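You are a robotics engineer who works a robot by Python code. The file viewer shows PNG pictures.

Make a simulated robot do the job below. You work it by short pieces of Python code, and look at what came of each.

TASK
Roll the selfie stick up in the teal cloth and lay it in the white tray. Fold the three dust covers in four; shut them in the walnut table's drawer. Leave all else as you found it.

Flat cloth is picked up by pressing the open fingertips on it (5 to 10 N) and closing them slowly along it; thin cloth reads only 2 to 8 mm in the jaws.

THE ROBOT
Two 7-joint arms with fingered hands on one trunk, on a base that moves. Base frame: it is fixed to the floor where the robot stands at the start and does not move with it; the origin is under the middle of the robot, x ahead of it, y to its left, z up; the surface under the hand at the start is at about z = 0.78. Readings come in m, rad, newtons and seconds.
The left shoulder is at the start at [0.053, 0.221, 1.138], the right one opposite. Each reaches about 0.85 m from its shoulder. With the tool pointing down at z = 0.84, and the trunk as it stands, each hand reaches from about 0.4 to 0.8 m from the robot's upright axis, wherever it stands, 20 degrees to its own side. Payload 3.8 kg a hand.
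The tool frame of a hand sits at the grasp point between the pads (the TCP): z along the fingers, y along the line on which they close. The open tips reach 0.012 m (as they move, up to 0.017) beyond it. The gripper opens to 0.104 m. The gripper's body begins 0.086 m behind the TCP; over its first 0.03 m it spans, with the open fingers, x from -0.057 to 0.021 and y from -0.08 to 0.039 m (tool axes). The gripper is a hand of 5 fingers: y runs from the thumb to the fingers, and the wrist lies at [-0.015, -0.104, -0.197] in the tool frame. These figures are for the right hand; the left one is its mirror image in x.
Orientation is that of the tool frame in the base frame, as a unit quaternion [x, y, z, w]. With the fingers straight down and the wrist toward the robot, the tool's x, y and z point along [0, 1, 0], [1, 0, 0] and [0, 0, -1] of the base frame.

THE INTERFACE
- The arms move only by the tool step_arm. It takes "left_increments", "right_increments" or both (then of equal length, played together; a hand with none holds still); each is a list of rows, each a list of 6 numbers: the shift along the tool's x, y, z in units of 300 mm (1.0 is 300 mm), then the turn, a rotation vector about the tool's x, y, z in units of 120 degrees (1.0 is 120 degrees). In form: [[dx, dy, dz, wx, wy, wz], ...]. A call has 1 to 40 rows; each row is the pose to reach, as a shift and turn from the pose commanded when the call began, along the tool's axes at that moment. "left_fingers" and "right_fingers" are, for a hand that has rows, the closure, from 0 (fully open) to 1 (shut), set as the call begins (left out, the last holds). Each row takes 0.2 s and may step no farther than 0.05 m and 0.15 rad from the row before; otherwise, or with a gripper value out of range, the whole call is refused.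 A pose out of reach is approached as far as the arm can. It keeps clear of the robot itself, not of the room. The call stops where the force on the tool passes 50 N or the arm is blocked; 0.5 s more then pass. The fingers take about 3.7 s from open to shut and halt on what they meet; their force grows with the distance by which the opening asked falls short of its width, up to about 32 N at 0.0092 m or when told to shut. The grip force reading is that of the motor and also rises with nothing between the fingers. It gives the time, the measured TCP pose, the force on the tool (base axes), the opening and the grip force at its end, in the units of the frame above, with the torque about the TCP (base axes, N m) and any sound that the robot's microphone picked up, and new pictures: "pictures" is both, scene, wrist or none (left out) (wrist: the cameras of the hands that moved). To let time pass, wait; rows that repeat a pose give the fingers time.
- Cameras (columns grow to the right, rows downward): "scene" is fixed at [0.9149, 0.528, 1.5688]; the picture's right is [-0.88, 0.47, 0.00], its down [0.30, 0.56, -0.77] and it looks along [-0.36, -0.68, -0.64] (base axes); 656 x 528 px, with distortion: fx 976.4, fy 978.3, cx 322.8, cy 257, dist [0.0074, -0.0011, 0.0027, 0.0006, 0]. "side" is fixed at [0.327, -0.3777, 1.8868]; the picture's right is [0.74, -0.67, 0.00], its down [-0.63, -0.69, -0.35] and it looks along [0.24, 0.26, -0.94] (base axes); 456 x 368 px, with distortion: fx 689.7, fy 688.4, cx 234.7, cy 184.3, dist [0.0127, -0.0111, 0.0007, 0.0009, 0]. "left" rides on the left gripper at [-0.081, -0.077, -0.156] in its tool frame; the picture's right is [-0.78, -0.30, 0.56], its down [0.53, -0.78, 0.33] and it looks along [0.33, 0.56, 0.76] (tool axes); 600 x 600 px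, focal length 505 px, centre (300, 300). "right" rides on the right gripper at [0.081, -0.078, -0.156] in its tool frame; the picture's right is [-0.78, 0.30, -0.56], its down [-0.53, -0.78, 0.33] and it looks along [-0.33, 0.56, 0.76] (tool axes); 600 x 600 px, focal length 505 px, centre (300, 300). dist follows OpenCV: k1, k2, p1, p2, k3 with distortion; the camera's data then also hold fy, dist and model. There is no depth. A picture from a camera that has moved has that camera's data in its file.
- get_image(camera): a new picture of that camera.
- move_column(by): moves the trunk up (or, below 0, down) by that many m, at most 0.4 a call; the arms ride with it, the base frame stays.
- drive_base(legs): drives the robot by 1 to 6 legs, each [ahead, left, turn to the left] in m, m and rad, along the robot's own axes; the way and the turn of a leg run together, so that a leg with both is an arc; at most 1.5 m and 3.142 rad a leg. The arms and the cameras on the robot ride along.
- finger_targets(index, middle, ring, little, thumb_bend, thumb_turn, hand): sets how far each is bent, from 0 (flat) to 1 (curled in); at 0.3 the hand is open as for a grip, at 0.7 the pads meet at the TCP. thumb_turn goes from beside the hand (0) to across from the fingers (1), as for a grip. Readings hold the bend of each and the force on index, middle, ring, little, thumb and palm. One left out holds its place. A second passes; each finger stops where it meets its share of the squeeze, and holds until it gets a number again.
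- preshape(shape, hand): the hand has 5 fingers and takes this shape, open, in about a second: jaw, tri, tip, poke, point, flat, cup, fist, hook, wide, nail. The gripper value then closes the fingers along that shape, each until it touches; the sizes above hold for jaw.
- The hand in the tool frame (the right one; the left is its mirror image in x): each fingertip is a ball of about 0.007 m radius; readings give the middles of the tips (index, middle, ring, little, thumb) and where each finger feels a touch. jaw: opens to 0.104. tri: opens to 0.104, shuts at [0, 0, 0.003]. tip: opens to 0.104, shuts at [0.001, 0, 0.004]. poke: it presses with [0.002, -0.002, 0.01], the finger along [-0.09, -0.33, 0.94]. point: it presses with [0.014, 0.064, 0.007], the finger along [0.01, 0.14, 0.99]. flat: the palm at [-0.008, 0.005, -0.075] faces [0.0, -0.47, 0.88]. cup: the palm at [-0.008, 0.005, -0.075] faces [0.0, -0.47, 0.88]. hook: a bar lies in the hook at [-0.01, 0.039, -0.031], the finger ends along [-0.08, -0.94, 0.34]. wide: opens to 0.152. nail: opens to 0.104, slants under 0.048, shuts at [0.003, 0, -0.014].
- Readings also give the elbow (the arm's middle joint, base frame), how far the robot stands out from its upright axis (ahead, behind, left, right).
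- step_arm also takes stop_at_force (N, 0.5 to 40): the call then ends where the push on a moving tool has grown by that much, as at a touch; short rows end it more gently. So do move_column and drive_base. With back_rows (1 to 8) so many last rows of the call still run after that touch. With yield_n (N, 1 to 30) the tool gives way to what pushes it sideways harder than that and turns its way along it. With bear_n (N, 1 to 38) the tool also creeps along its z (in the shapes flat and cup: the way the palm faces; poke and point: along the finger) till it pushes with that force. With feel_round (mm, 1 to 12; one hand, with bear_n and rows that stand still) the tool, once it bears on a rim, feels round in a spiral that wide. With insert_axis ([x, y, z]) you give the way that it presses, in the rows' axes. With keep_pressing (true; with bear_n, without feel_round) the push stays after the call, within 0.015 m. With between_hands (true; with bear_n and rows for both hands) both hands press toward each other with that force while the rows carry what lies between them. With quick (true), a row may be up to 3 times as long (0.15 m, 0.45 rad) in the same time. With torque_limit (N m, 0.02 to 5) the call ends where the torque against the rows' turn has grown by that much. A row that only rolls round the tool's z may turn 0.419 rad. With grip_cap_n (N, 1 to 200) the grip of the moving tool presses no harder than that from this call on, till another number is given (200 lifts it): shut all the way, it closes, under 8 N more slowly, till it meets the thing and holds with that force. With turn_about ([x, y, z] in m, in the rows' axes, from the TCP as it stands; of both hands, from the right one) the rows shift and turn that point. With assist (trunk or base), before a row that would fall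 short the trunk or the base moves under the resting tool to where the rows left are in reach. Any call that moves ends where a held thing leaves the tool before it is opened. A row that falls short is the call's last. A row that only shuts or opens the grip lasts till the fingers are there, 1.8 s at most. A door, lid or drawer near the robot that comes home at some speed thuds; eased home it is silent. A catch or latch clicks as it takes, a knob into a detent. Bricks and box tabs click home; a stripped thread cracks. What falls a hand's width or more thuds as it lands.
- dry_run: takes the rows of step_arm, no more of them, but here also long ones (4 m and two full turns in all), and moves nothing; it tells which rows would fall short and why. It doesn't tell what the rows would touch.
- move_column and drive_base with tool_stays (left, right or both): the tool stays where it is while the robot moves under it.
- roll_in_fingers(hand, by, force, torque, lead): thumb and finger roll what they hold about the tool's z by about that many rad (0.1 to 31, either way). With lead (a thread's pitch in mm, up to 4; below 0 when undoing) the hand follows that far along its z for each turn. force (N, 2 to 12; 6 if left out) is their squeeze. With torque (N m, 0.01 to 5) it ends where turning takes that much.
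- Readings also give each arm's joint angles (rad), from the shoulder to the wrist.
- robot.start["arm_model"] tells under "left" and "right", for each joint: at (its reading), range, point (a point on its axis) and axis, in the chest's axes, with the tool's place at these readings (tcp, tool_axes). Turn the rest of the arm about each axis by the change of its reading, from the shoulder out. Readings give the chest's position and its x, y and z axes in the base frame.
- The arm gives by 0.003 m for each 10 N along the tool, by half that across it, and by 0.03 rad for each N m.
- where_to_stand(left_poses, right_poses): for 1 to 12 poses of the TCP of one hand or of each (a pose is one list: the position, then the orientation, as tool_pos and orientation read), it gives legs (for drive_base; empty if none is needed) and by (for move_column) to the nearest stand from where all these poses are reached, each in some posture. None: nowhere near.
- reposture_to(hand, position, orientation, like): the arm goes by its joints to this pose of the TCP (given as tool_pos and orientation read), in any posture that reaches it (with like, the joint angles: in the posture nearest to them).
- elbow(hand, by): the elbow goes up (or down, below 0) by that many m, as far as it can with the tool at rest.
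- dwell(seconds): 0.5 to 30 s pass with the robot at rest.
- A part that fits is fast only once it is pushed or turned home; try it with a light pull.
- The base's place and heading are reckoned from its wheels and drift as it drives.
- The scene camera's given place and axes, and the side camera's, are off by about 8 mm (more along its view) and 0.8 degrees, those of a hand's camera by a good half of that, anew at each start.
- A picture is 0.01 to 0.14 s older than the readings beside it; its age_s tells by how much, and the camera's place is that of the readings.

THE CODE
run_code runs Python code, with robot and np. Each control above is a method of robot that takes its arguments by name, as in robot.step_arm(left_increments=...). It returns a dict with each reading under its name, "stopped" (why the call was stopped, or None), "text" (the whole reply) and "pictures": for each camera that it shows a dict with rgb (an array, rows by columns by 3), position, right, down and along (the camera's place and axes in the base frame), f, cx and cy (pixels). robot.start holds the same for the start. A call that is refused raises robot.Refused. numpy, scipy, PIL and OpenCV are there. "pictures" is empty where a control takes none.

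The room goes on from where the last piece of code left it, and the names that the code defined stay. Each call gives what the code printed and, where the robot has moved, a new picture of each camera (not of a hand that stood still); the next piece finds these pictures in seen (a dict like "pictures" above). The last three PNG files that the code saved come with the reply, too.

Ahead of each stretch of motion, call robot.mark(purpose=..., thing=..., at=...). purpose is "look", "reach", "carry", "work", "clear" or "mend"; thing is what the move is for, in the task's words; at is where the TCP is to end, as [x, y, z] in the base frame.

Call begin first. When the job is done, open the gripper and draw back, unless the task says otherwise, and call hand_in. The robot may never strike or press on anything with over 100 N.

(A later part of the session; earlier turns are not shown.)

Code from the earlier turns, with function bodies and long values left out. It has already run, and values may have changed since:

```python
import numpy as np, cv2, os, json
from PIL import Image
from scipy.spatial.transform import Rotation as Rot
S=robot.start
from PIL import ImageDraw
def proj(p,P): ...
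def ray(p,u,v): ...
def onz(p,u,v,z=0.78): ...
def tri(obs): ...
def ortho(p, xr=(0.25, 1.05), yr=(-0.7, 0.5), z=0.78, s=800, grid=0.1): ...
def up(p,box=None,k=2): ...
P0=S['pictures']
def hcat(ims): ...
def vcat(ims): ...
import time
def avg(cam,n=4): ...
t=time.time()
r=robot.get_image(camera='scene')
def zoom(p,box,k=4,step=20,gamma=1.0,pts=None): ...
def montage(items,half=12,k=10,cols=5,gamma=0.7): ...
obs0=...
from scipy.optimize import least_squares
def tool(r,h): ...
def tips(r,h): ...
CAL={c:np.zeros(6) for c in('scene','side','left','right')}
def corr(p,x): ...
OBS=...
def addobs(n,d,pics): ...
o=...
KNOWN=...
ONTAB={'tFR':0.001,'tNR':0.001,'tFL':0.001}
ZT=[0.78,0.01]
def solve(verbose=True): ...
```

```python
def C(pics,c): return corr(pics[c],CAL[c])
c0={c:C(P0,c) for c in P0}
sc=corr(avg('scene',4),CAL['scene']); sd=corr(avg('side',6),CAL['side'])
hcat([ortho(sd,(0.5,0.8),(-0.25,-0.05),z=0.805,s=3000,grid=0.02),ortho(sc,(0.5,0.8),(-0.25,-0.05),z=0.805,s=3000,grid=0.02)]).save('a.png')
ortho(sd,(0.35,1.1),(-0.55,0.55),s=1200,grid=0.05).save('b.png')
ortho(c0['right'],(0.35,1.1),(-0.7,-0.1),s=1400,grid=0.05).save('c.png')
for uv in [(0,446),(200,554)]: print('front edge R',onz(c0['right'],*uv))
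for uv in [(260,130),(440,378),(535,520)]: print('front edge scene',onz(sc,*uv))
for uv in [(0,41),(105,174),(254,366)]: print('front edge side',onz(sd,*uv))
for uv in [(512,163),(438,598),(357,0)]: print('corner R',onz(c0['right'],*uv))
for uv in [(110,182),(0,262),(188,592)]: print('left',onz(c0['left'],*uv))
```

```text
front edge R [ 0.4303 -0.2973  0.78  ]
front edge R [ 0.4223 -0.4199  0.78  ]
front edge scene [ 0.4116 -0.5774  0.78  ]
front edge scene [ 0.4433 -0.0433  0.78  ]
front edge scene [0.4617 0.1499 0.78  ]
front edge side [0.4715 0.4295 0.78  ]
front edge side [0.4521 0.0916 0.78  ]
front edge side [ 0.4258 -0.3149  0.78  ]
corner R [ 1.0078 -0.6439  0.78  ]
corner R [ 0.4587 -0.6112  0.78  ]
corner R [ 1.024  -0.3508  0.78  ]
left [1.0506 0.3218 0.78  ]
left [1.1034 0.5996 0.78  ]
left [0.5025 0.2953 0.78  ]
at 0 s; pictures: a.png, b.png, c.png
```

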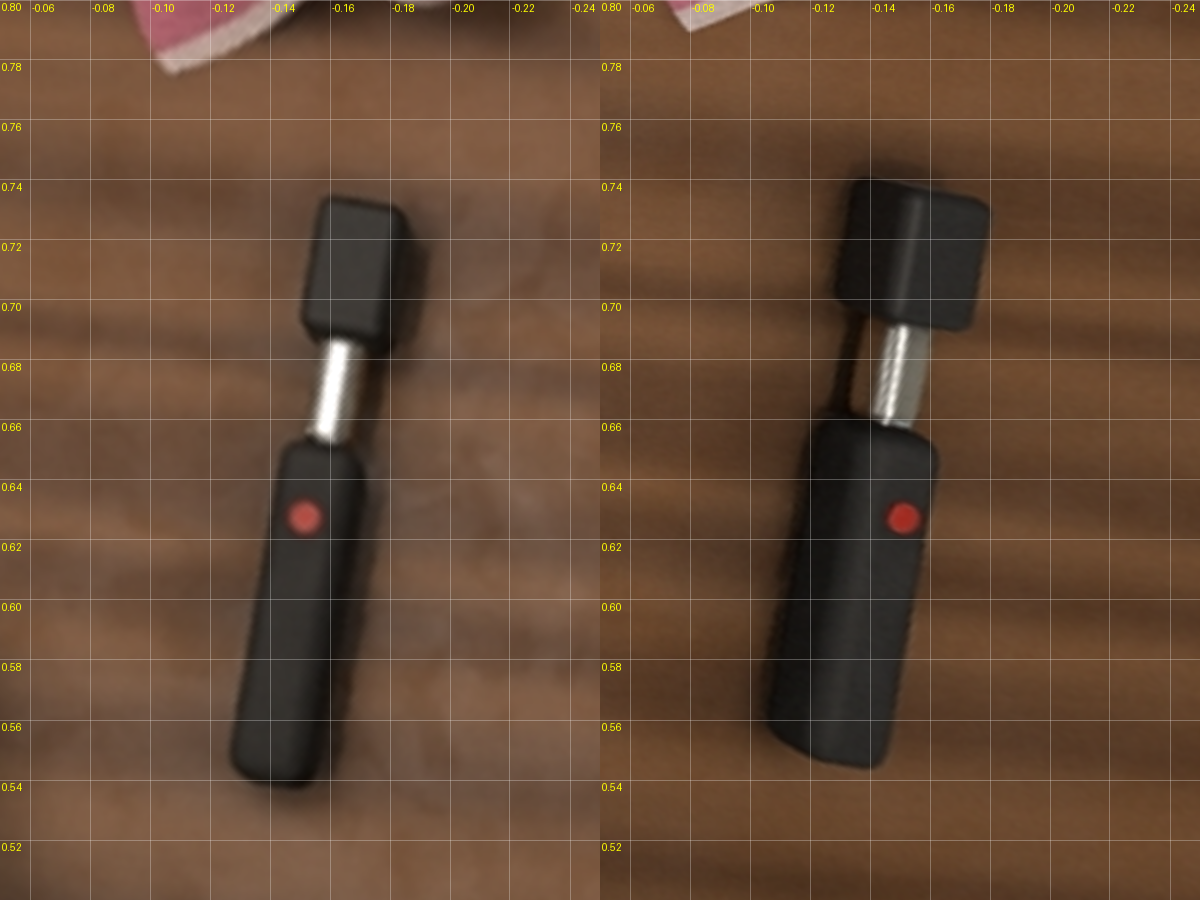

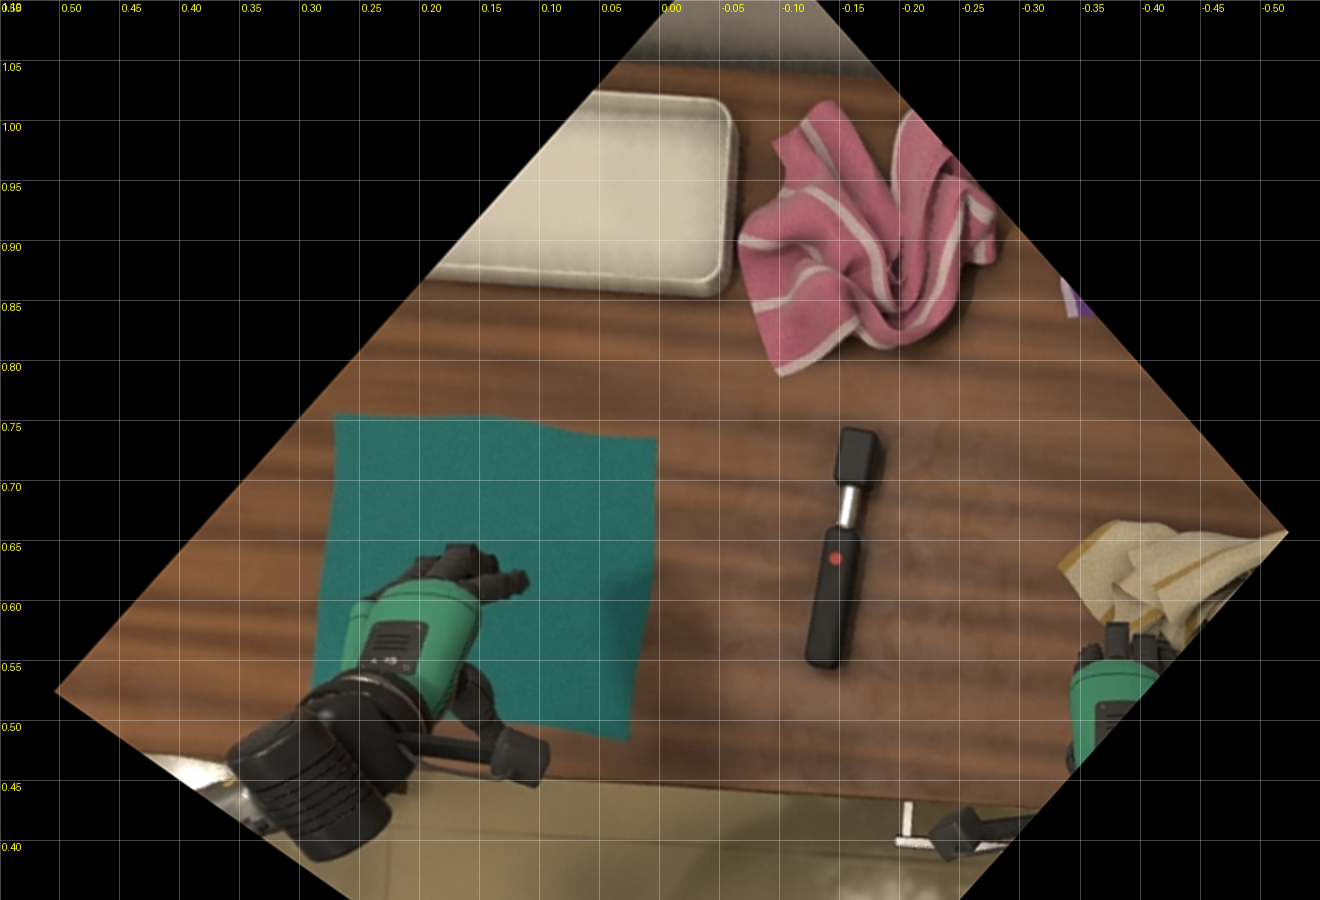

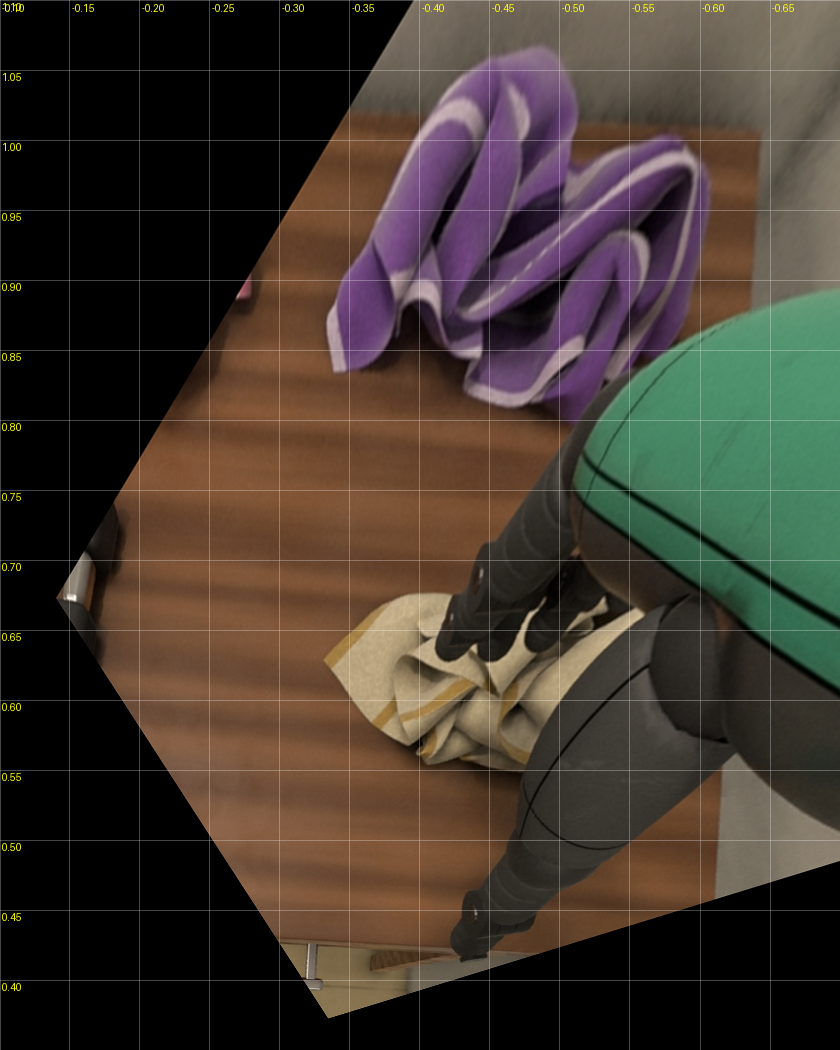

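```python
from scipy.spatial.transform import Slerp
R0=np.array([[0,1,0],[1,0,0],[0,0,-1.]]).T
def ori(yaw=0,pitch=0,roll=0):
    # yaw about base z; pitch>0: wrist goes up/forward (about tool x); roll about tool y. degrees
    return Rot.from_euler('z',yaw,degrees=True).as_matrix()@Rot.from_euler('y',pitch,degrees=True).as_matrix()@Rot.from_euler('x',roll,degrees=True).as_matrix()@R0
def quat(R): return Rot.from_matrix(R).as_quat().tolist()
def pose7(p,R): return list(map(float,p))+quat(R)
LAST={'r':S}
CMD={h:tool(S,h) for h in('left','right')}
def rows_from(h,poses,base=None):
    p0,Ra=base or CMD[h]
    return [list(map(float,np.r_[Ra.T@(np.asarray(p)-p0)/0.3,Rot.from_matrix(Ra.T@R).as_rotvec()/np.radians(120)])) for p,R in poses]
def dry(h,poses):
    r=robot.dry_run(**{h+'_increments':rows_from(h,poses)}); return r['text']
print(dry('left',[([0.62,-0.152,0.87],ori(-98.7)),([0.62,-0.152,0.795],ori(-98.7)),([0.62,-0.152,0.85],ori(-98.7)),([0.575,0.15,0.85],ori(-4.5)),([0.575,0.15,0.797],ori(-4.5))]))
print(dry('right',[([0.62,-0.152,0.87],ori(81.3)),([0.62,-0.152,0.795],ori(81.3)),([0.62,-0.152,0.85],ori(81.3))]))
for h,ps in [('left',[pose7([0.93,0.13,0.81],ori(-3.5))]),('left',[pose7([0.93,0.13,0.81],ori(-3.5,-20))]),('right',[pose7([0.845,-0.345,0.79],ori(30))]),('right',[pose7([0.80,-0.11,0.79],ori(60))]),('left',[pose7([0.78,0.1,0.79],ori(-80))]),('left',[pose7([0.62,-0.152,0.795],ori(-98.7))])]:
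    print(h,ps[0][:3],robot.where_to_stand(**{h+'_poses':ps})['text'])
```

```text
left hand would fall short: row 1, 2, 3, 4 (row 1: the arm is stretched; short by 0.025 m and 0.175 rad; another posture of the arm reaches the last pose; with assist the robot looks for a place from which the rows are in reach)
left fingertips at the last pose, as now bent (base frame): [[0.632, 0.139, 0.794], [0.634, 0.156, 0.793], [0.637, 0.173, 0.797], [0.635, 0.188, 0.816], [0.516, 0.154, 0.795]]
every row is in reach
right fingertips at the last pose, as now bent (base frame): [[0.623, -0.094, 0.847], [0.64, -0.095, 0.846], [0.656, -0.098, 0.85], [0.671, -0.102, 0.869], [0.611, -0.21, 0.848]]
left [0.93, 0.13, 0.81] legs: [[0.225, 0.0, 0.0]]
by: -0.2
left [0.93, 0.13, 0.81] legs: [[0.15, 0.0, 0.0]]
by: -0.2
right [0.845, -0.345, 0.79] legs: [[0.15, -0.075, 0.0]]
by: -0.2
right [0.8, -0.11, 0.79] legs: [[0.15, 0.0, 0.0]]
by: -0.2
left [0.78, 0.1, 0.79] legs: [[0.15, 0.0, 0.0]]
by: -0.2
left [0.62, -0.152, 0.795] legs: [[0.15, 0.0, 0.0]]
by: -0.1
at 0 s; pictures: scene, side
```

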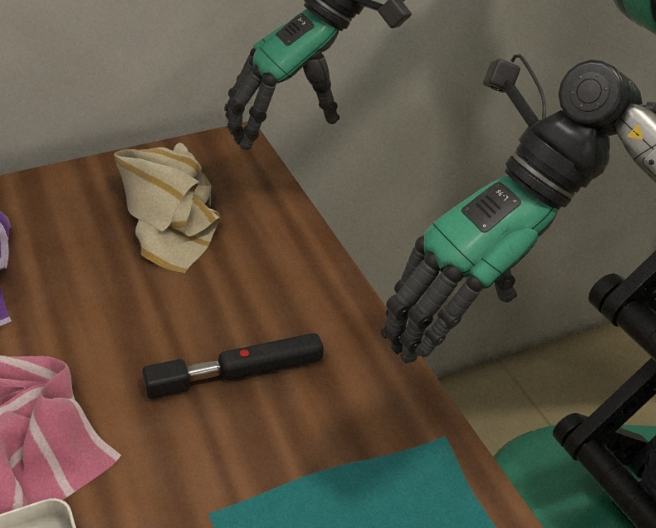

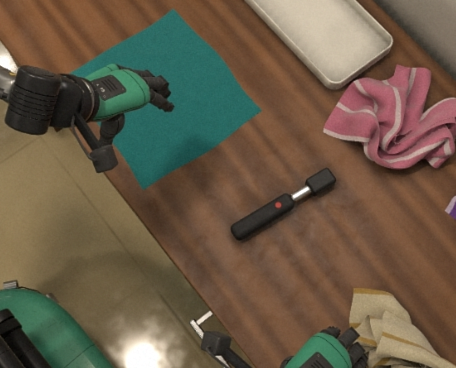

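```python
AM=S['arm_model']
def chest(r): return np.array(r['chest position']),np.array(r['chest axes']).T
def fk(h,q,ch,full=False):
    m=AM[h]; R=np.eye(3); t=np.zeros(3); pts=[];axs=[]
    for i in range(7):
        a=np.array(m['axis'][i]); a=a/np.linalg.norm(a); c=np.array(m['point'][i])
        pts.append(R@c+t); axs.append(R@a)
        Ri=Rot.from_rotvec(a*(q[i]-m['at'][i])).as_matrix()
        t=R@(c-Ri@c)+t; R=R@Ri
    U,_,Vt=np.linalg.svd(np.array(m['tool_axes']).T); T=U@Vt
    p=R@np.array(m['tcp'])+t; Rt=R@T
    cp,cR=ch
    if full: return cp+cR@p,cR@Rt,cp+np.array(pts)@cR.T,np.array(axs)@cR.T
    return cp+cR@p,cR@Rt
def ik(h,p,R,ch,q0,it=80,marg=0.05):
    q=np.array(q0,float); rg=np.array(AM[h]['range']); mid=rg.mean(1); half=(rg[:,1]-rg[:,0])/2
    for k in range(it):
        pp,RR,pts,axs=fk(h,q,ch,True)
        e=np.r_[np.asarray(p)-pp,0.25*Rot.from_matrix(R@RR.T).as_rotvec()]
        J=np.vstack([np.cross(axs,pp-pts).T,0.25*axs.T])
        Ji=J.T@np.linalg.inv(J@J.T+1e-4*np.eye(6))
        u=(q-mid)/half
        dq=Ji@e+(np.eye(7)-Ji@J)@(-0.15*u**5)*(k<it-15)
        n=np.abs(dq).max()
        if n>0.3: dq*=0.3/n
        q=np.clip(q+dq,rg[:,0]+marg,rg[:,1]-marg)
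    pp,RR,pts,axs=fk(h,q,ch,True)
    return q,np.linalg.norm(p-pp),np.linalg.norm(Rot.from_matrix(R@RR.T).as_rotvec()),pts
for h in('left','right'):
    p,R,pts,axs=fk(h,S[h+'_joint angles'],chest(S),True); print(h,p,S[h+'_tool_pos']); print(pts); print('in tool',(pts[4:]-p)@R,axs[4:]@R)
hcat([zoom(sc,(480,200,656,528),3,gamma=0.45),zoom(sd,(0,230,180,368),4,gamma=0.45)]).save('a.png')
for z in(0.2,0.25,0.3,0.35): print(z,'base edge side',[onz(sd,*uv,z=z)[:2] for uv in[(15,289),(50,303),(85,340),(110,366)]],'scene',[onz(sc,*uv,z=z)[:2] for uv in[(497,455),(520,435),(555,425)]])
```

```text
left [0.505  0.0359 0.9723] [0.5052, 0.0358, 0.9721]
[[0.0531 0.1521 1.1379]
 [0.0531 0.2211 1.1379]
 [0.1246 0.2674 1.1174]
 [0.3084 0.3522 1.0762]
 [0.3579 0.259  1.1038]
 [0.4017 0.0506 1.1701]
 [0.4345 0.0507 1.1261]]
in tool [[ 0.2239 -0.1462 -0.1312]
 [ 0.015  -0.1044 -0.1972]
 [ 0.015  -0.0713 -0.1534]] [[ 0.9365 -0.1873  0.2964]
 [-0.3305 -0.7538  0.568 ]
 [ 0.     -0.6019 -0.7987]]
right [ 0.468  -0.3665  0.9241] [0.4683, -0.3667, 0.9236]
[[ 0.0531 -0.1521  1.1379]
 [ 0.0531 -0.2211  1.1379]
 [ 0.0468 -0.3059  1.1169]
 [ 0.0617 -0.5064  1.0694]
 [ 0.1676 -0.4839  1.0822]
 [ 0.3623 -0.3822  1.1207]
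 [ 0.3958 -0.382   1.077 ]]
in tool [[-0.115  -0.3003 -0.1601]
 [-0.015  -0.1045 -0.1973]
 [-0.015  -0.0713 -0.1533]] [[ 0.4484  0.8783 -0.1664]
 [-0.8727  0.39   -0.2938]
 [-0.0001  0.6019  0.7987]]
0.2 base edge side [array([0.1647, 0.2467]), array([0.208 , 0.1613]), array([0.2171, 0.0334]), array([ 0.2241, -0.0543])] scene [array([ 0.1102, -0.2738]), array([ 0.0472, -0.2919]), array([-0.0234, -0.2822])]
0.25 base edge side [array([0.1696, 0.2282]), array([0.2116, 0.1453]), array([0.2204, 0.0212]), array([ 0.2272, -0.0639])] scene [array([ 0.1394, -0.2441]), array([ 0.0787, -0.2616]), array([ 0.0107, -0.2522])]
0.3 base edge side [array([0.1744, 0.2096]), array([0.2151, 0.1292]), array([0.2237, 0.0089]), array([ 0.2303, -0.0735])] scene [array([ 0.1687, -0.2144]), array([ 0.1103, -0.2312]), array([ 0.0448, -0.2222])]
0.35 base edge side [array([0.1793, 0.191 ]), array([0.2187, 0.1132]), array([ 0.227 , -0.0033]), array([ 0.2334, -0.0832])] scene [array([ 0.1979, -0.1847]), array([ 0.1418, -0.2009]), array([ 0.0789, -0.1922])]
at 0 s; pictures: a.png
```

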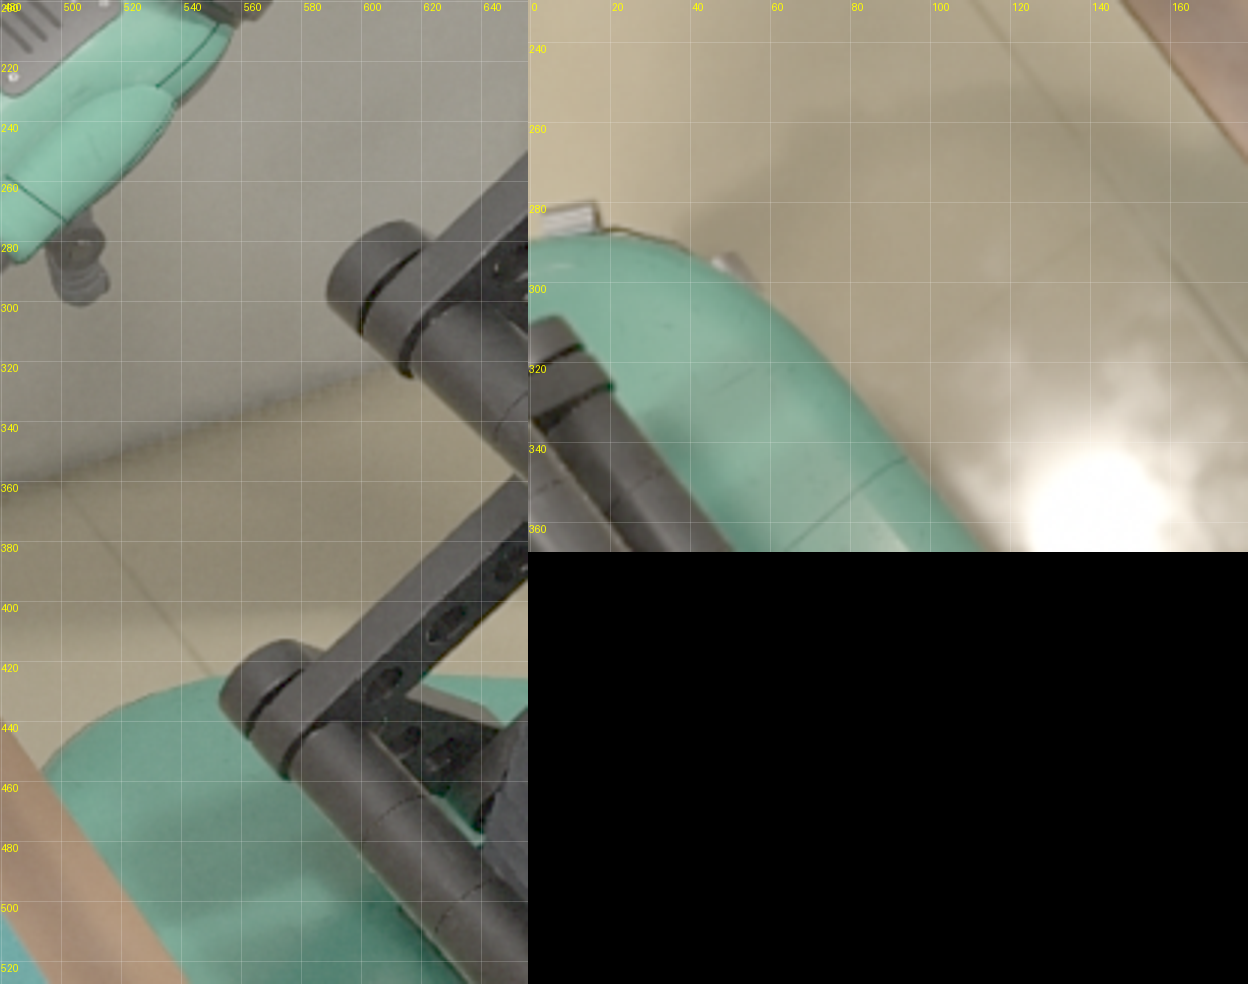

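```python
def interp(a,b,n):
    sl=Slerp([0,1],Rot.from_matrix([a[1],b[1]]))
    return [(np.asarray(a[0])*(1-t)+np.asarray(b[0])*t,sl(t).as_matrix()) for t in np.arange(1,n+1)/n]
def simpath(h,poses,d=(0,0,0),r=None,q0=None,n=5,show=True):
    r=r or LAST['r']; cp,cR=chest(r); ch=(cp+np.array(d),cR)
    q=np.array(r[h+'_joint angles'] if q0 is None else q0); cur=fk(h,q,ch)
    for P in poses:
        P=(np.array(P[0],float),P[1]); me=0;ma=0
        for p,R in interp(cur,P,n):
            q,e,a,pts=ik(h,p,R,ch,q,it=30); me=max(me,e);ma=max(ma,a)
        cur=P
        if show: print('  ',h,P[0].round(3),'err %.3f %.2f (max %.3f %.2f)'%(e,a,me,ma),'q',q.round(2),'elbow',pts[3].round(2),'wrist',pts[5].round(2))
    return q
print(dry('right',[([0.62,-0.152,0.87],ori(81.3)),([0.62,-0.152,0.795],ori(81.3)),([0.62,-0.152,0.85],ori(81.3)),([0.575,0.15,0.85],ori(-4.5)),([0.575,0.15,0.797],ori(-4.5))]))
# flat-hand orientation: palm normal [0,-.47,.88] straight down -> pitch -28.1
print(ori(0,-28.1)@np.array([0,-.47,.88]),ori(0,28.1)@np.array([0,-.47,.88]))
for d in[(0,0,0),(0.16,0,0),(0.16,0.05,0)]:
    print(d)
    simpath('left',[([0.62,-0.152,0.795],ori(-98.7)),([0.575,0.15,0.797],ori(-4.5)),([0.515,0.26,0.79],ori(-94.5)),([0.63,0.25,0.83],ori(-94.5)),([0.50,0.16,0.79],ori(-4.5,-15)),([0.75,0.14,0.79],ori(-4.5,-15)),([0.93,0.13,0.81],ori(-3.5,-20))],d)
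    simpath('right',[([0.62,-0.152,0.795],ori(81.3)),([0.575,0.15,0.797],ori(-4.5)),([0.5,0.06,0.79],ori(85.5)),([0.615,0.05,0.83],ori(85.5))],d)
```

```text
right hand would fall short: row 4, 5 (row 4: the arm would meet the other arm; short by 0.116 m and 0.576 rad; another posture of the arm reaches the last pose; with assist the robot looks for a place from which the rows are in reach)
right fingertips at the last pose, as now bent (base frame): [[0.633, 0.151, 0.794], [0.633, 0.134, 0.793], [0.631, 0.118, 0.797], [0.628, 0.103, 0.816], [0.516, 0.155, 0.795]]
[-0.0001  0.     -0.9976] [-0.8291  0.     -0.5549]
(0, 0, 0)
   left [ 0.62  -0.152  0.795] err 0.037 0.06 (max 0.037 0.06) q [ 1.42 -0.34 -1.15  0.18  1.66 -1.14 -1.41] elbow [0.31 0.1  1.07] wrist [ 0.6  -0.04  0.99]
   left [0.575 0.15  0.797] err 0.786 2.77 (max 0.868 2.77) q [ 2.92 -0.35 -1.11  0.08  1.65 -1.96 -2.95] elbow [0.14 0.1  1.39] wrist [ 0.25 -0.02  1.68]
   left [0.515 0.26  0.79 ] err 0.331 1.81 (max 0.847 3.10) q [ 1.78 -0.35 -1.44  0.08  1.42 -1.74 -2.95] elbow [0.32 0.09 1.16] wrist [ 0.63 -0.02  1.18]
   left [0.63 0.25 0.83] err 0.346 1.78 (max 0.509 1.93) q [ 1.87 -0.35 -1.32  0.08  1.65 -1.91 -2.95] elbow [0.31 0.09 1.18] wrist [ 0.62 -0.02  1.23]
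   left [0.5  0.16 0.79] err 0.650 2.97 (max 0.650 3.08) q [ 2.4  -0.35 -1.49  0.08  1.55 -1.39 -2.95] elbow [0.26 0.09 1.31] wrist [ 0.5  -0.02  1.5 ]
   left [0.75 0.14 0.79] err 0.873 2.71 (max 0.873 3.02) q [ 2.92 -0.35 -1.08  0.08  1.95 -1.96 -2.95] elbow [0.14 0.1  1.39] wrist [ 0.25 -0.02  1.68]
   left [0.93 0.13 0.81] err 0.902 2.84 (max 1.042 2.94) q [ 2.92 -0.35 -1.27  0.08  1.69 -1.96 -2.95] elbow [0.14 0.09 1.39] wrist [ 0.26 -0.02  1.68]
   right [ 0.62  -0.152  0.795] err 0.150 0.24 (max 0.150 0.24) q [-1.1   2.52  0.82  1.03  2.81 -0.85 -1.52] elbow [ 0.3  -0.37  1.2 ] wrist [ 0.61 -0.33  1.11]
   right [0.575 0.15  0.797] err 0.360 0.66 (max 0.360 0.66) q [-1.1   2.52  1.11  1.65  0.94 -1.21  1.98] elbow [ 0.3  -0.37  1.2 ] wrist [ 0.51 -0.13  1.12]
   right [0.5  0.06 0.79] err 0.178 0.33 (max 0.307 0.55) q [-1.1   2.52  0.95  1.57  2.31 -0.44 -0.82] elbow [ 0.3  -0.37  1.2 ] wrist [ 0.53 -0.18  1.08]
   right [0.615 0.05  0.83 ] err 0.249 0.43 (max 0.249 0.43) q [-1.1   2.52  1.01  1.16  2.59 -0.71 -1.13] elbow [ 0.3  -0.37  1.2 ] wrist [ 0.6  -0.27  1.14]
(0.16, 0, 0)
   left [ 0.62  -0.152  0.795] err 0.000 0.00 (max 0.000 0.00) q [ 1.25  0.12 -1.37  1.27  1.5  -1.05 -0.74] elbow [0.48 0.23 1.01] wrist [ 0.65 -0.05  0.99]
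   left [0.575 0.15  0.797] err 0.000 0.00 (max 0.000 0.00) q [ 0.82  1.08 -1.17  2.33  0.41 -1.27  1.2 ] elbow [0.32 0.47 1.02] wrist [0.47 0.17 0.99]
   left [0.515 0.26  0.79 ] err 0.000 0.00 (max 0.000 0.00) q [ 0.82  1.44 -1.08  2.    1.97 -1.02 -1.36] elbow [0.26 0.51 1.1 ] wrist [0.54 0.36 0.99]
   left [0.63 0.25 0.83] err 0.000 0.00 (max 0.000 0.00) q [ 0.96  1.06 -0.9   1.61  1.84 -1.36 -1.29] elbow [0.34 0.46 1.04] wrist [0.65 0.35 1.03]
   left [0.5  0.16 0.79] err 0.060 0.12 (max 0.060 0.12) q [ 0.2   1.25 -0.99  2.46 -0.3  -1.19  1.44] elbow [0.24 0.49 1.02] wrist [0.37 0.21 0.92]
   left [0.75 0.14 0.79] err 0.000 0.00 (max 0.000 0.00) q [ 0.73  0.7  -0.89  1.8   0.19 -1.01  0.92] elbow [0.36 0.39 0.95] wrist [0.6  0.17 0.95]
   left [0.93 0.13 0.81] err 0.000 0.00 (max 0.000 0.00) q [ 1.13  0.27 -0.93  0.9   0.3  -0.65  0.68] elbow [0.46 0.28 0.99] wrist [0.77 0.16 0.96]
   right [ 0.62  -0.152  0.795] err 0.000 0.00 (max 0.000 0.00) q [ 0.68  0.85 -0.68  1.8   1.45 -1.24 -0.85] elbow [ 0.34 -0.43  0.97] wrist [ 0.62 -0.26  0.99]
   right [0.575 0.15  0.797] err 0.000 0.00 (max 0.000 0.00) q [ 0.76 -0.1  -1.2   1.63 -0.09 -1.76  1.25] elbow [ 0.39 -0.16  0.91] wrist [0.47 0.14 0.99]
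   right [0.5  0.06 0.79] err 0.000 0.00 (max 0.000 0.00) q [ 0.99  0.59 -1.32  2.05  1.06 -1.03 -0.17] elbow [ 0.41 -0.36  0.97] wrist [ 0.51 -0.05  0.99]
   right [0.615 0.05  0.83 ] err 0.000 0.00 (max 0.000 0.00) q [ 1.14  0.48 -1.2   1.7   1.35 -1.11 -0.45] elbow [ 0.45 -0.33  1.  ] wrist [ 0.62 -0.06  1.03]
(0.16, 0.05, 0)
   left [ 0.62  -0.152  0.795] err 0.000 0.00 (max 0.000 0.00) q [ 1.27 -0.05 -1.37  1.08  1.5  -1.03 -0.75] elbow [0.48 0.23 1.02] wrist [ 0.65 -0.05  0.99]
   left [0.575 0.15  0.797] err 0.000 0.00 (max 0.000 0.00) q [ 0.89  0.9  -1.25  2.29  0.36 -1.4   1.25] elbow [0.36 0.48 0.99] wrist [0.47 0.17 0.99]
   left [0.515 0.26  0.79 ] err 0.000 0.00 (max 0.000 0.00) q [ 0.91  1.35 -1.17  2.07  1.85 -0.98 -1.19] elbow [0.28 0.55 1.08] wrist [0.54 0.36 0.99]
   left [0.63 0.25 0.83] err 0.000 0.00 (max 0.000 0.00) q [ 1.02  1.   -0.98  1.67  1.8  -1.3  -1.17] elbow [0.36 0.5  1.04] wrist [0.65 0.35 1.03]
   left [0.5  0.16 0.79] err 0.034 0.07 (max 0.034 0.07) q [ 0.18  0.96 -0.99  2.46 -0.36 -1.32  1.25] elbow [0.23 0.5  0.95] wrist [0.36 0.19 0.93]
   left [0.75 0.14 0.79] err 0.000 0.00 (max 0.000 0.00) q [ 0.69  0.52 -0.85  1.76  0.08 -1.09  0.87] elbow [0.37 0.4  0.92] wrist [0.6  0.17 0.95]
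   left [0.93 0.13 0.81] err 0.000 0.00 (max 0.000 0.00) q [ 1.14  0.15 -0.92  0.82  0.2  -0.67  0.74] elbow [0.47 0.29 0.99] wrist [0.77 0.16 0.96]
   right [ 0.62  -0.152  0.795] err 0.000 0.00 (max 0.000 0.00) q [ 0.63  0.94 -0.61  1.77  1.54 -1.25 -0.97] elbow [ 0.32 -0.4   0.98] wrist [ 0.62 -0.26  0.99]
   right [0.575 0.15  0.797] err 0.000 0.00 (max 0.000 0.00) q [ 0.67  0.03 -1.13  1.81 -0.12 -1.77  1.17] elbow [ 0.37 -0.15  0.89] wrist [0.47 0.14 0.99]
   right [0.5  0.06 0.79] err 0.000 0.00 (max 0.000 0.00) q [ 0.9   0.75 -1.22  2.13  1.12 -1.04 -0.28] elbow [ 0.38 -0.35  0.97] wrist [ 0.51 -0.05  0.99]
   right [0.615 0.05  0.83 ] err 0.000 0.00 (max 0.000 0.00) q [ 1.09  0.62 -1.13  1.77  1.4  -1.13 -0.53] elbow [ 0.43 -0.32  1.  ] wrist [ 0.62 -0.06  1.03]
at 0 s; pictures: scene, side
```

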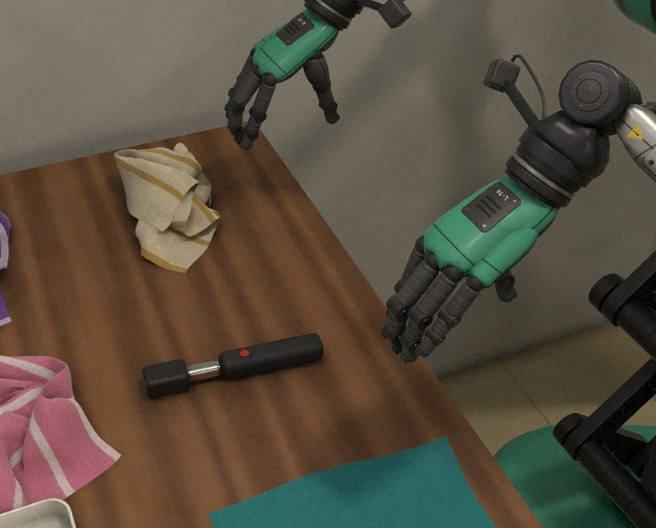

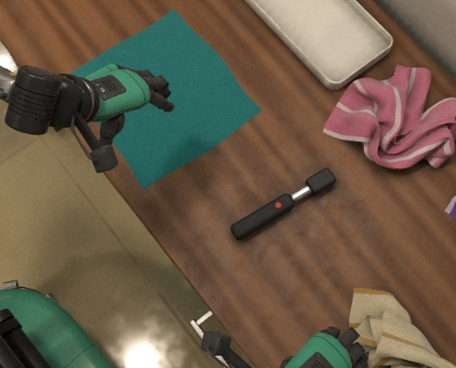

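```python
def ik(h,p,R,ch,q0,it=40,marg=0.04):
    q=np.array(q0,float); rg=np.array(AM[h]['range']); mid=rg.mean(1); half=(rg[:,1]-rg[:,0])/2
    lo=rg[:,0]+marg; hi=rg[:,1]-marg; lo[3]=0.3
    for k in range(it):
        pp,RR,pts,axs=fk(h,q,ch,True)
        e=np.r_[np.asarray(p)-pp,0.25*Rot.from_matrix(R@RR.T).as_rotvec()]
        if k>=4 and np.linalg.norm(e)<2e-4: break
        J=np.vstack([np.cross(axs,pp-pts).T,0.25*axs.T])
        u=(q-mid)/half
        nz=np.linalg.svd(J)[2][-1]
        dn=nz*np.clip(nz@(-0.3*u**7),-0.03,0.03)*(k<4)
        Jm=J.copy()
        for _ in range(3):
            dq=Jm.T@np.linalg.solve(Jm@Jm.T+(2e-4+0.5*e@e)*np.eye(6),e)
            bad=((q>=hi-1e-6)&(dq>0))|((q<=lo+1e-6)&(dq<0))
            if not bad.any(): break
            Jm[:,bad]=0
        n=np.abs(dq).max()
        if n>0.2: dq*=0.2/n
        q=np.clip(q+dq+dn,lo,hi)
    pp,RR,pts,axs=fk(h,q,ch,True)
    return q,np.linalg.norm(p-pp),np.linalg.norm(Rot.from_matrix(R@RR.T).as_rotvec()),pts
for d in[(0,0,0),(0.08,0.0,0),(0.10,0.03,0)]:
    print(d)
    simpath('left',[([0.62,-0.152,0.795],ori(-98.7)),([0.575,0.135,0.797],ori(-4.5)),([0.515,0.26,0.79],ori(-94.5)),([0.63,0.25,0.83],ori(-94.5)),([0.47,0.16,0.77],ori(-4.5,-15)),([0.68,0.14,0.77],ori(-4.5,-15))],d,n=8)
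    simpath('right',[([0.62,-0.152,0.795],ori(81.3)),([0.575,0.165,0.797],ori(-4.5)),([0.5,0.06,0.79],ori(85.5)),([0.615,0.05,0.83],ori(85.5))],d,n=8)
r=robot.dry_run(left_increments=rows_from('left',[([0.5,0.36,0.88],ori(-60))]*5),right_increments=rows_from('right',[([0.62,-0.152,0.87],ori(81.3)),([0.62,-0.152,0.795],ori(81.3)),([0.62,-0.152,0.85],ori(81.3)),([0.575,0.165,0.85],ori(-4.5)),([0.575,0.165,0.797],ori(-4.5))]))
print(r['text'])
```

```text
(0, 0, 0)
   left [ 0.62  -0.152  0.795] err 0.030 0.10 (max 0.030 0.10) q [ 1.41 -0.27 -1.18  0.3   1.66 -1.11 -1.35] elbow [0.32 0.12 1.06] wrist [ 0.6  -0.03  1.  ]
   left [0.575 0.135 0.797] err 0.000 0.00 (max 0.007 0.02) q [ 1.18  0.77 -1.31  1.73  0.64 -1.11  0.99] elbow [0.25 0.4  1.03] wrist [0.47 0.16 0.99]
   left [0.515 0.26  0.79 ] err 0.000 0.00 (max 0.000 0.00) q [ 1.16  0.94 -1.18  1.32  1.93 -1.3  -1.46] elbow [0.22 0.44 1.04] wrist [0.54 0.36 0.99]
   left [0.63 0.25 0.83] err 0.001 0.00 (max 0.001 0.00) q [ 1.47  0.36 -1.14  0.3   1.81 -1.56 -1.78] elbow [0.33 0.3  1.08] wrist [0.65 0.35 1.03]
   left [0.47 0.16 0.77] err 0.000 0.00 (max 0.000 0.00) q [ 0.5   1.   -0.96  2.19 -0.   -1.04  1.21] elbow [0.13 0.45 0.98] wrist [0.32 0.19 0.93]
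   left [0.68 0.14 0.77] err 0.000 0.00 (max 0.000 0.00) q [ 0.95  0.52 -0.99  1.35  0.29 -0.81  0.83] elbow [0.25 0.34 0.96] wrist [0.53 0.17 0.93]
   right [ 0.62  -0.152  0.795] err 0.047 0.12 (max 0.047 0.12) q [-1.11  2.53  0.69  1.36  2.82 -0.61 -1.48] elbow [ 0.3  -0.37  1.19] wrist [ 0.56 -0.27  1.02]
   right [0.575 0.165 0.797] err 0.198 0.39 (max 0.198 0.39) q [-1.11  2.53  1.    2.01  0.81 -0.72  1.85] elbow [ 0.3  -0.37  1.2 ] wrist [ 0.41 -0.09  1.06]
   right [0.5  0.06 0.79] err 0.091 0.15 (max 0.180 0.33) q [-1.11  2.53  0.87  1.88  2.17 -0.28 -0.75] elbow [ 0.3  -0.37  1.2 ] wrist [ 0.44 -0.13  1.02]
   right [0.615 0.05  0.83 ] err 0.116 0.24 (max 0.116 0.24) q [-1.11  2.53  0.94  1.66  2.41 -0.4  -1.01] elbow [ 0.3  -0.37  1.2 ] wrist [ 0.5  -0.15  1.06]
(0.08, 0.0, 0)
   left [ 0.62  -0.152  0.795] err 0.000 0.00 (max 0.000 0.00) q [ 1.33 -0.11 -1.29  0.7   1.65 -1.13 -1.1 ] elbow [0.4  0.16 1.04] wrist [ 0.65 -0.05  0.99]
   left [0.575 0.135 0.797] err 0.000 0.00 (max 0.000 0.00) q [ 1.06  0.92 -1.28  2.05  0.53 -1.21  1.13] elbow [0.3  0.44 1.02] wrist [0.47 0.16 0.99]
   left [0.515 0.26  0.79 ] err 0.000 0.00 (max 0.000 0.00) q [ 1.09  1.21 -1.23  1.7   1.97 -1.15 -1.39] elbow [0.24 0.48 1.07] wrist [0.54 0.36 0.99]
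   left [0.63 0.25 0.83] err 0.000 0.00 (max 0.000 0.00) q [ 1.25  0.83 -1.12  1.18  1.89 -1.41 -1.43] elbow [0.33 0.42 1.05] wrist [0.65 0.35 1.03]
   left [0.47 0.16 0.77] err 0.000 0.00 (max 0.000 0.00) q [ 0.4   1.15 -1.07  2.41 -0.19 -1.12  1.4 ] elbow [0.18 0.48 1.  ] wrist [0.32 0.19 0.93]
   left [0.68 0.14 0.77] err 0.000 0.00 (max 0.000 0.00) q [ 0.81  0.71 -1.02  1.72  0.19 -0.94  1.01] elbow [0.29 0.39 0.96] wrist [0.53 0.17 0.93]
   right [ 0.62  -0.152  0.795] err 0.000 0.00 (max 0.000 0.00) q [ 0.89  0.64 -0.72  1.42  1.44 -1.32 -1.  ] elbow [ 0.31 -0.38  0.97] wrist [ 0.62 -0.26  0.99]
   right [0.575 0.165 0.797] err 0.000 0.00 (max 0.000 0.00) q [ 0.92 -0.19 -1.14  1.32  0.02 -1.58  1.21] elbow [ 0.34 -0.14  0.94] wrist [0.47 0.16 0.99]
   right [0.5  0.06 0.79] err 0.000 0.00 (max 0.000 0.00) q [ 1.05  0.49 -1.24  1.77  1.23 -1.05 -0.4 ] elbow [ 0.35 -0.33  0.98] wrist [ 0.51 -0.05  0.99]
   right [0.615 0.05  0.83 ] err 0.000 0.00 (max 0.000 0.00) q [ 1.22  0.32 -1.15  1.31  1.45 -1.15 -0.7 ] elbow [ 0.39 -0.29  1.01] wrist [ 0.62 -0.06  1.03]
(0.1, 0.03, 0)
   left [ 0.62  -0.152  0.795] err 0.000 0.00 (max 0.000 0.00) q [ 1.33 -0.15 -1.32  0.74  1.62 -1.09 -1.02] elbow [0.42 0.18 1.04] wrist [ 0.65 -0.05  0.99]
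   left [0.575 0.135 0.797] err 0.000 0.00 (max 0.000 0.00) q [ 1.07  0.86 -1.32  2.1   0.48 -1.29  1.2 ] elbow [0.33 0.45 1.01] wrist [0.47 0.16 0.99]
   left [0.515 0.26  0.79 ] err 0.000 0.00 (max 0.000 0.00) q [ 1.12  1.23 -1.3   1.82  1.94 -1.07 -1.3 ] elbow [0.26 0.52 1.07] wrist [0.54 0.36 0.99]
   left [0.63 0.25 0.83] err 0.000 0.00 (max 0.000 0.00) q [ 1.23  0.88 -1.16  1.35  1.89 -1.34 -1.33] elbow [0.34 0.46 1.05] wrist [0.65 0.35 1.03]
   left [0.47 0.16 0.77] err 0.000 0.00 (max 0.000 0.00) q [ 0.4   1.06 -1.14  2.44 -0.27 -1.23  1.39] elbow [0.21 0.49 0.98] wrist [0.32 0.19 0.93]
   left [0.68 0.14 0.77] err 0.000 0.00 (max 0.000 0.00) q [ 0.79  0.67 -1.04  1.78  0.12 -1.02  1.06] elbow [0.31 0.41 0.95] wrist [0.53 0.17 0.93]
   right [ 0.62  -0.152  0.795] err 0.000 0.00 (max 0.000 0.00) q [ 0.81  0.74 -0.67  1.51  1.47 -1.33 -1.02] elbow [ 0.31 -0.37  0.97] wrist [ 0.62 -0.26  0.99]
   right [0.575 0.165 0.797] err 0.000 0.00 (max 0.000 0.00) q [ 0.82 -0.1  -1.1   1.51 -0.05 -1.65  1.17] elbow [ 0.34 -0.14  0.92] wrist [0.47 0.16 0.99]
   right [0.5  0.06 0.79] err 0.000 0.00 (max 0.000 0.00) q [ 0.96  0.6  -1.17  1.89  1.2  -1.08 -0.41] elbow [ 0.35 -0.33  0.97] wrist [ 0.51 -0.05  0.99]
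   right [0.615 0.05  0.83 ] err 0.000 0.00 (max 0.000 0.00) q [ 1.15  0.44 -1.1   1.47  1.43 -1.17 -0.67] elbow [ 0.39 -0.29  1.  ] wrist [ 0.62 -0.06  1.03]
every row is in reach
left fingertips at the last pose, as now bent (base frame): [[0.523, 0.307, 0.877], [0.539, 0.314, 0.876], [0.554, 0.322, 0.88], [0.565, 0.332, 0.899], [0.47, 0.411, 0.878]]
right fingertips at the last pose, as now bent (base frame): [[0.633, 0.166, 0.794], [0.633, 0.149, 0.793], [0.631, 0.133, 0.797], [0.628, 0.118, 0.816], [0.516, 0.17, 0.795]]
at 0 s; pictures: scene, side
```

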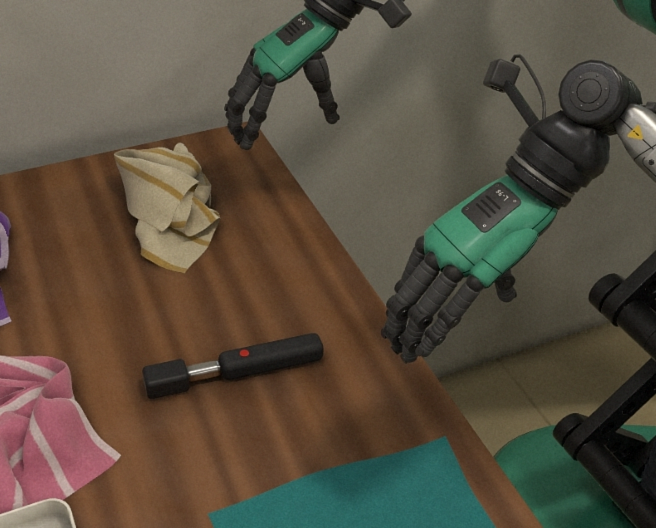

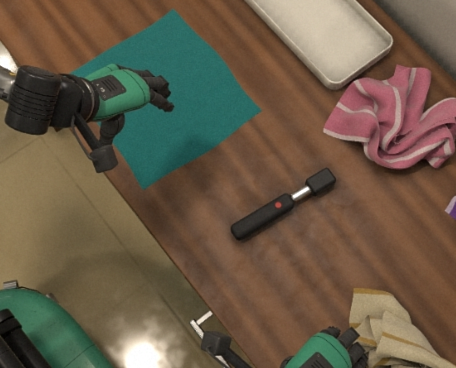

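```python
from scipy.ndimage import gaussian_filter1d
LOG=[]
def path(start,wps,v=0.2,w=0.65,rnd=0.02):
    # dense polyline with rounded corners; returns dense poses and cumulative time at cruise speed
    P=[np.array(start[0],float)];Q=[Rot.from_matrix(start[1]).as_quat()];cur=start
    for wp in wps:
        vv=wp[2] if len(wp)>2 else v
        wp=(np.array(wp[0],float),wp[1])
        T=max(np.linalg.norm(wp[0]-cur[0])/vv,np.linalg.norm(Rot.from_matrix(cur[1].T@wp[1]).as_rotvec())/w,0.02)
        for p,R in interp(cur,wp,int(np.ceil(T/0.02))):
            q=Rot.from_matrix(R).as_quat(); q*=np.sign(q@Q[-1]); P.append(p);Q.append(q)
        cur=wp
    return np.array(P),np.array(Q)
def mkposes(start,wps,n=None,v=0.2,w=0.65,sm=0.12):
    P,Q=path(start,wps,v,w)
    k=sm/0.02; pad=int(2*k)
    A=np.c_[P,Q]; A=np.r_[np.repeat(A[:1],pad,0),A,np.repeat(A[-1:],pad,0)]
    if sm>0: A=gaussian_filter1d(A,k,axis=0,mode='nearest',truncate=2.0)
    A=A[pad//2:]
    need=int(np.ceil((len(A)-1)/10))
    if n is None: return need
    idx=np.linspace(0,len(A)-1,n+1)[1:]
    B=np.stack([np.interp(idx,np.arange(len(A)),A[:,j]) for j in range(7)],1)
    out=[(b[:3],Rot.from_quat(b[3:]).as_matrix()) for b in B]
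    out[-1]=(np.array(wps[-1][0],float),wps[-1][1])
    return out
def report(r,hands=('left','right')):
    print('t=%.1f stopped:'%r['clock'],r['stopped'],[ (k,r[k]) for k in r if 'sound' in k or 'heard' in k])
    for h in hands:
        p,R=tool(r,h); e=Rot.from_matrix(R@R0.T).as_euler('ZYX',degrees=True)
        print(' ',h,p,'ypr',e.round(1),'F',r[h+'_ft_force'],'gap',r[h+'_finger_gap'],'grip',r[h+'_grip_force'],'ff',r[h+'_finger forces'],'q',np.round(r[h+'_joint angles'],2),'elb',np.round(r[h+'_elbow'],2))
def sync(r,hands=('left','right')):
    for h in hands: CMD[h]=tool(r,h)
def move(left=None,right=None,lf=None,rf=None,v=0.2,w=0.65,sm=0.12,n=None,hold=0,dryrun=False,quiet=False,**kw):
    W={h:x for h,x in(('left',left),('right',right)) if x is not None}
    N=max([mkposes(CMD[h],W[h],None,v,w,sm) for h in W]+[n or 1])
    PO={h:mkposes(CMD[h],W[h],N,v,w,sm) for h in W}
    for h in PO: PO[h]+= [PO[h][-1]]*hold
    N+=hold
    if dryrun:
        st=int(np.ceil(N/40))
        r=robot.dry_run(**{h+'_increments':rows_from(h,PO[h][::-1][::st][::-1]) for h in W}); print(N,'rows;',r['text'].split('fingertips')[0]); return r
    for i in range(0,N,40):
        a={h+'_increments':rows_from(h,PO[h][i:i+40]) for h in W}
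        if i==0:
            if lf is not None: a['left_fingers']=float(lf)
            if rf is not None: a['right_fingers']=float(rf)
        r=robot.step_arm(**a,**kw); LAST['r']=r; LOG.append(r['text'])
        for h in W:
            tgt=PO[h][i:i+40][-1]; m=tool(r,h)
            ok=(r['stopped'] is None and 'bear_n' not in kw and 'yield_n' not in kw and np.linalg.norm(m[0]-tgt[0])<0.012)
            CMD[h]=tgt if ok else m
            if not ok and r['stopped'] is None and 'bear_n' not in kw and 'yield_n' not in kw: print('!!',h,'off target',m[0]-tgt[0])
        if r['stopped']: break
    if not quiet: report(r,list(W))
    return r
def fv(gap): return float(np.clip(1-gap/0.104,0,1))
G=np.array([0.618,-0.151,0.80])
kw=dict(right=[([0.60,-0.165,0.895],ori(70)),(G+[0,0,0.055],ori(81.3))],left=[([0.505,0.2,0.94],ori(-35)),([0.51,0.35,0.87],ori(-70))])
move(**kw,dryrun=True)
robot.mark(purpose='reach',thing='selfie stick',at=G.tolist())
r=move(**kw,rf=fv(0.06),lf=fv(0.04))
print(r['text'])
```

```text
13 rows; every row is in reach
left 
t=3.5 stopped: None []
  left [0.5096 0.3503 0.8692] ypr [-70.1  -0.1  -0.1] F [-0.2, 0.0, 0.2] gap 0.0409 grip 0.1 ff [0.1, 0.0, 0.0, 0.0, 0.1, 0.1] q [ 1.11  1.23 -0.99  1.48  1.96 -1.23 -1.14] elb [0.16 0.49 1.08]
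  right [ 0.6175 -0.1509  0.8551] ypr [81.3  0.2  0.1] F [0.0, 0.0, -0.2] gap 0.0615 grip 0.0 ff [0.0, 0.1, 0.0, 0.1, 0.1, 0.0] q [ 1.16  0.42 -0.66  1.02  1.36 -1.48 -1.11] elb [ 0.3  -0.32  1.01]
clock: 3.5
left_tool_pos: [0.5096, 0.3503, 0.8692]
left_orientation: [0.985, 0.173, -0.001, 0.001]
left_ft_force: [-0.2, 0.0, 0.2]
left_moment: [0.01, -0.03, 0.02]
left_finger_gap: 0.0409
left_grip_force: 0.1
left_shape: jaw
left_bend: [0.55, 0.55, 0.55, 0.55, 0.54, 1.0]
left_finger forces: [0.1, 0.0, 0.0, 0.0, 0.1, 0.1]
left_fingertips: [[-0.0053, 0.0273, 0.0039], [0.0107, 0.0269, 0.0046], [0.0278, 0.0272, 0.0003], [0.0419, 0.0298, -0.0132], [0.0003, -0.0274, 0.0034]]
left_joint angles: [1.107, 1.232, -0.993, 1.48, 1.96, -1.234, -1.14]
left_elbow: [0.161, 0.4879, 1.0812]
right_tool_pos: [0.6175, -0.1509, 0.8551]
right_orientation: [0.076, 0.997, -0.002, -0.001]
right_ft_force: [0.0, 0.0, -0.2]
right_moment: [0.0, 0.02, 0.0]
right_finger_gap: 0.0615
right_grip_force: 0.0
right_shape: jaw
right_bend: [0.47, 0.47, 0.47, 0.47, 0.46, 1.0]
right_finger forces: [0.0, 0.1, 0.0, 0.1, 0.1, 0.0]
right_fingertips: [[0.0053, 0.0369, 0.0037], [-0.0103, 0.038, 0.0034], [-0.0274, 0.038, 0.0004], [-0.0418, 0.0396, -0.0137], [-0.0005, -0.0386, 0.0034]]
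right_joint angles: [1.155, 0.421, -0.665, 1.018, 1.365, -1.484, -1.114]
right_elbow: [0.2969, -0.3239, 1.0101]
left joints allow a turn about the tool's z of: [2.094, -3.665]
right joints allow a turn about the tool's z of: [3.316, -0.524]
trunk travel left (down, up): [-0.217, 0.239]
robot x, y, heading: [0.0026, 0.002, -0.001]
stands out: [0.68, 0.32, 0.55, 0.4]
chest position: [0.0141, -0.0001, 1.1434]
chest axes: [[0.9885, 0.0001, -0.1514], [-0.0001, 1.0, 0.0001], [0.1514, -0.0001, 0.9885]]
at 4 s; pictures: scene, right, left, side
```

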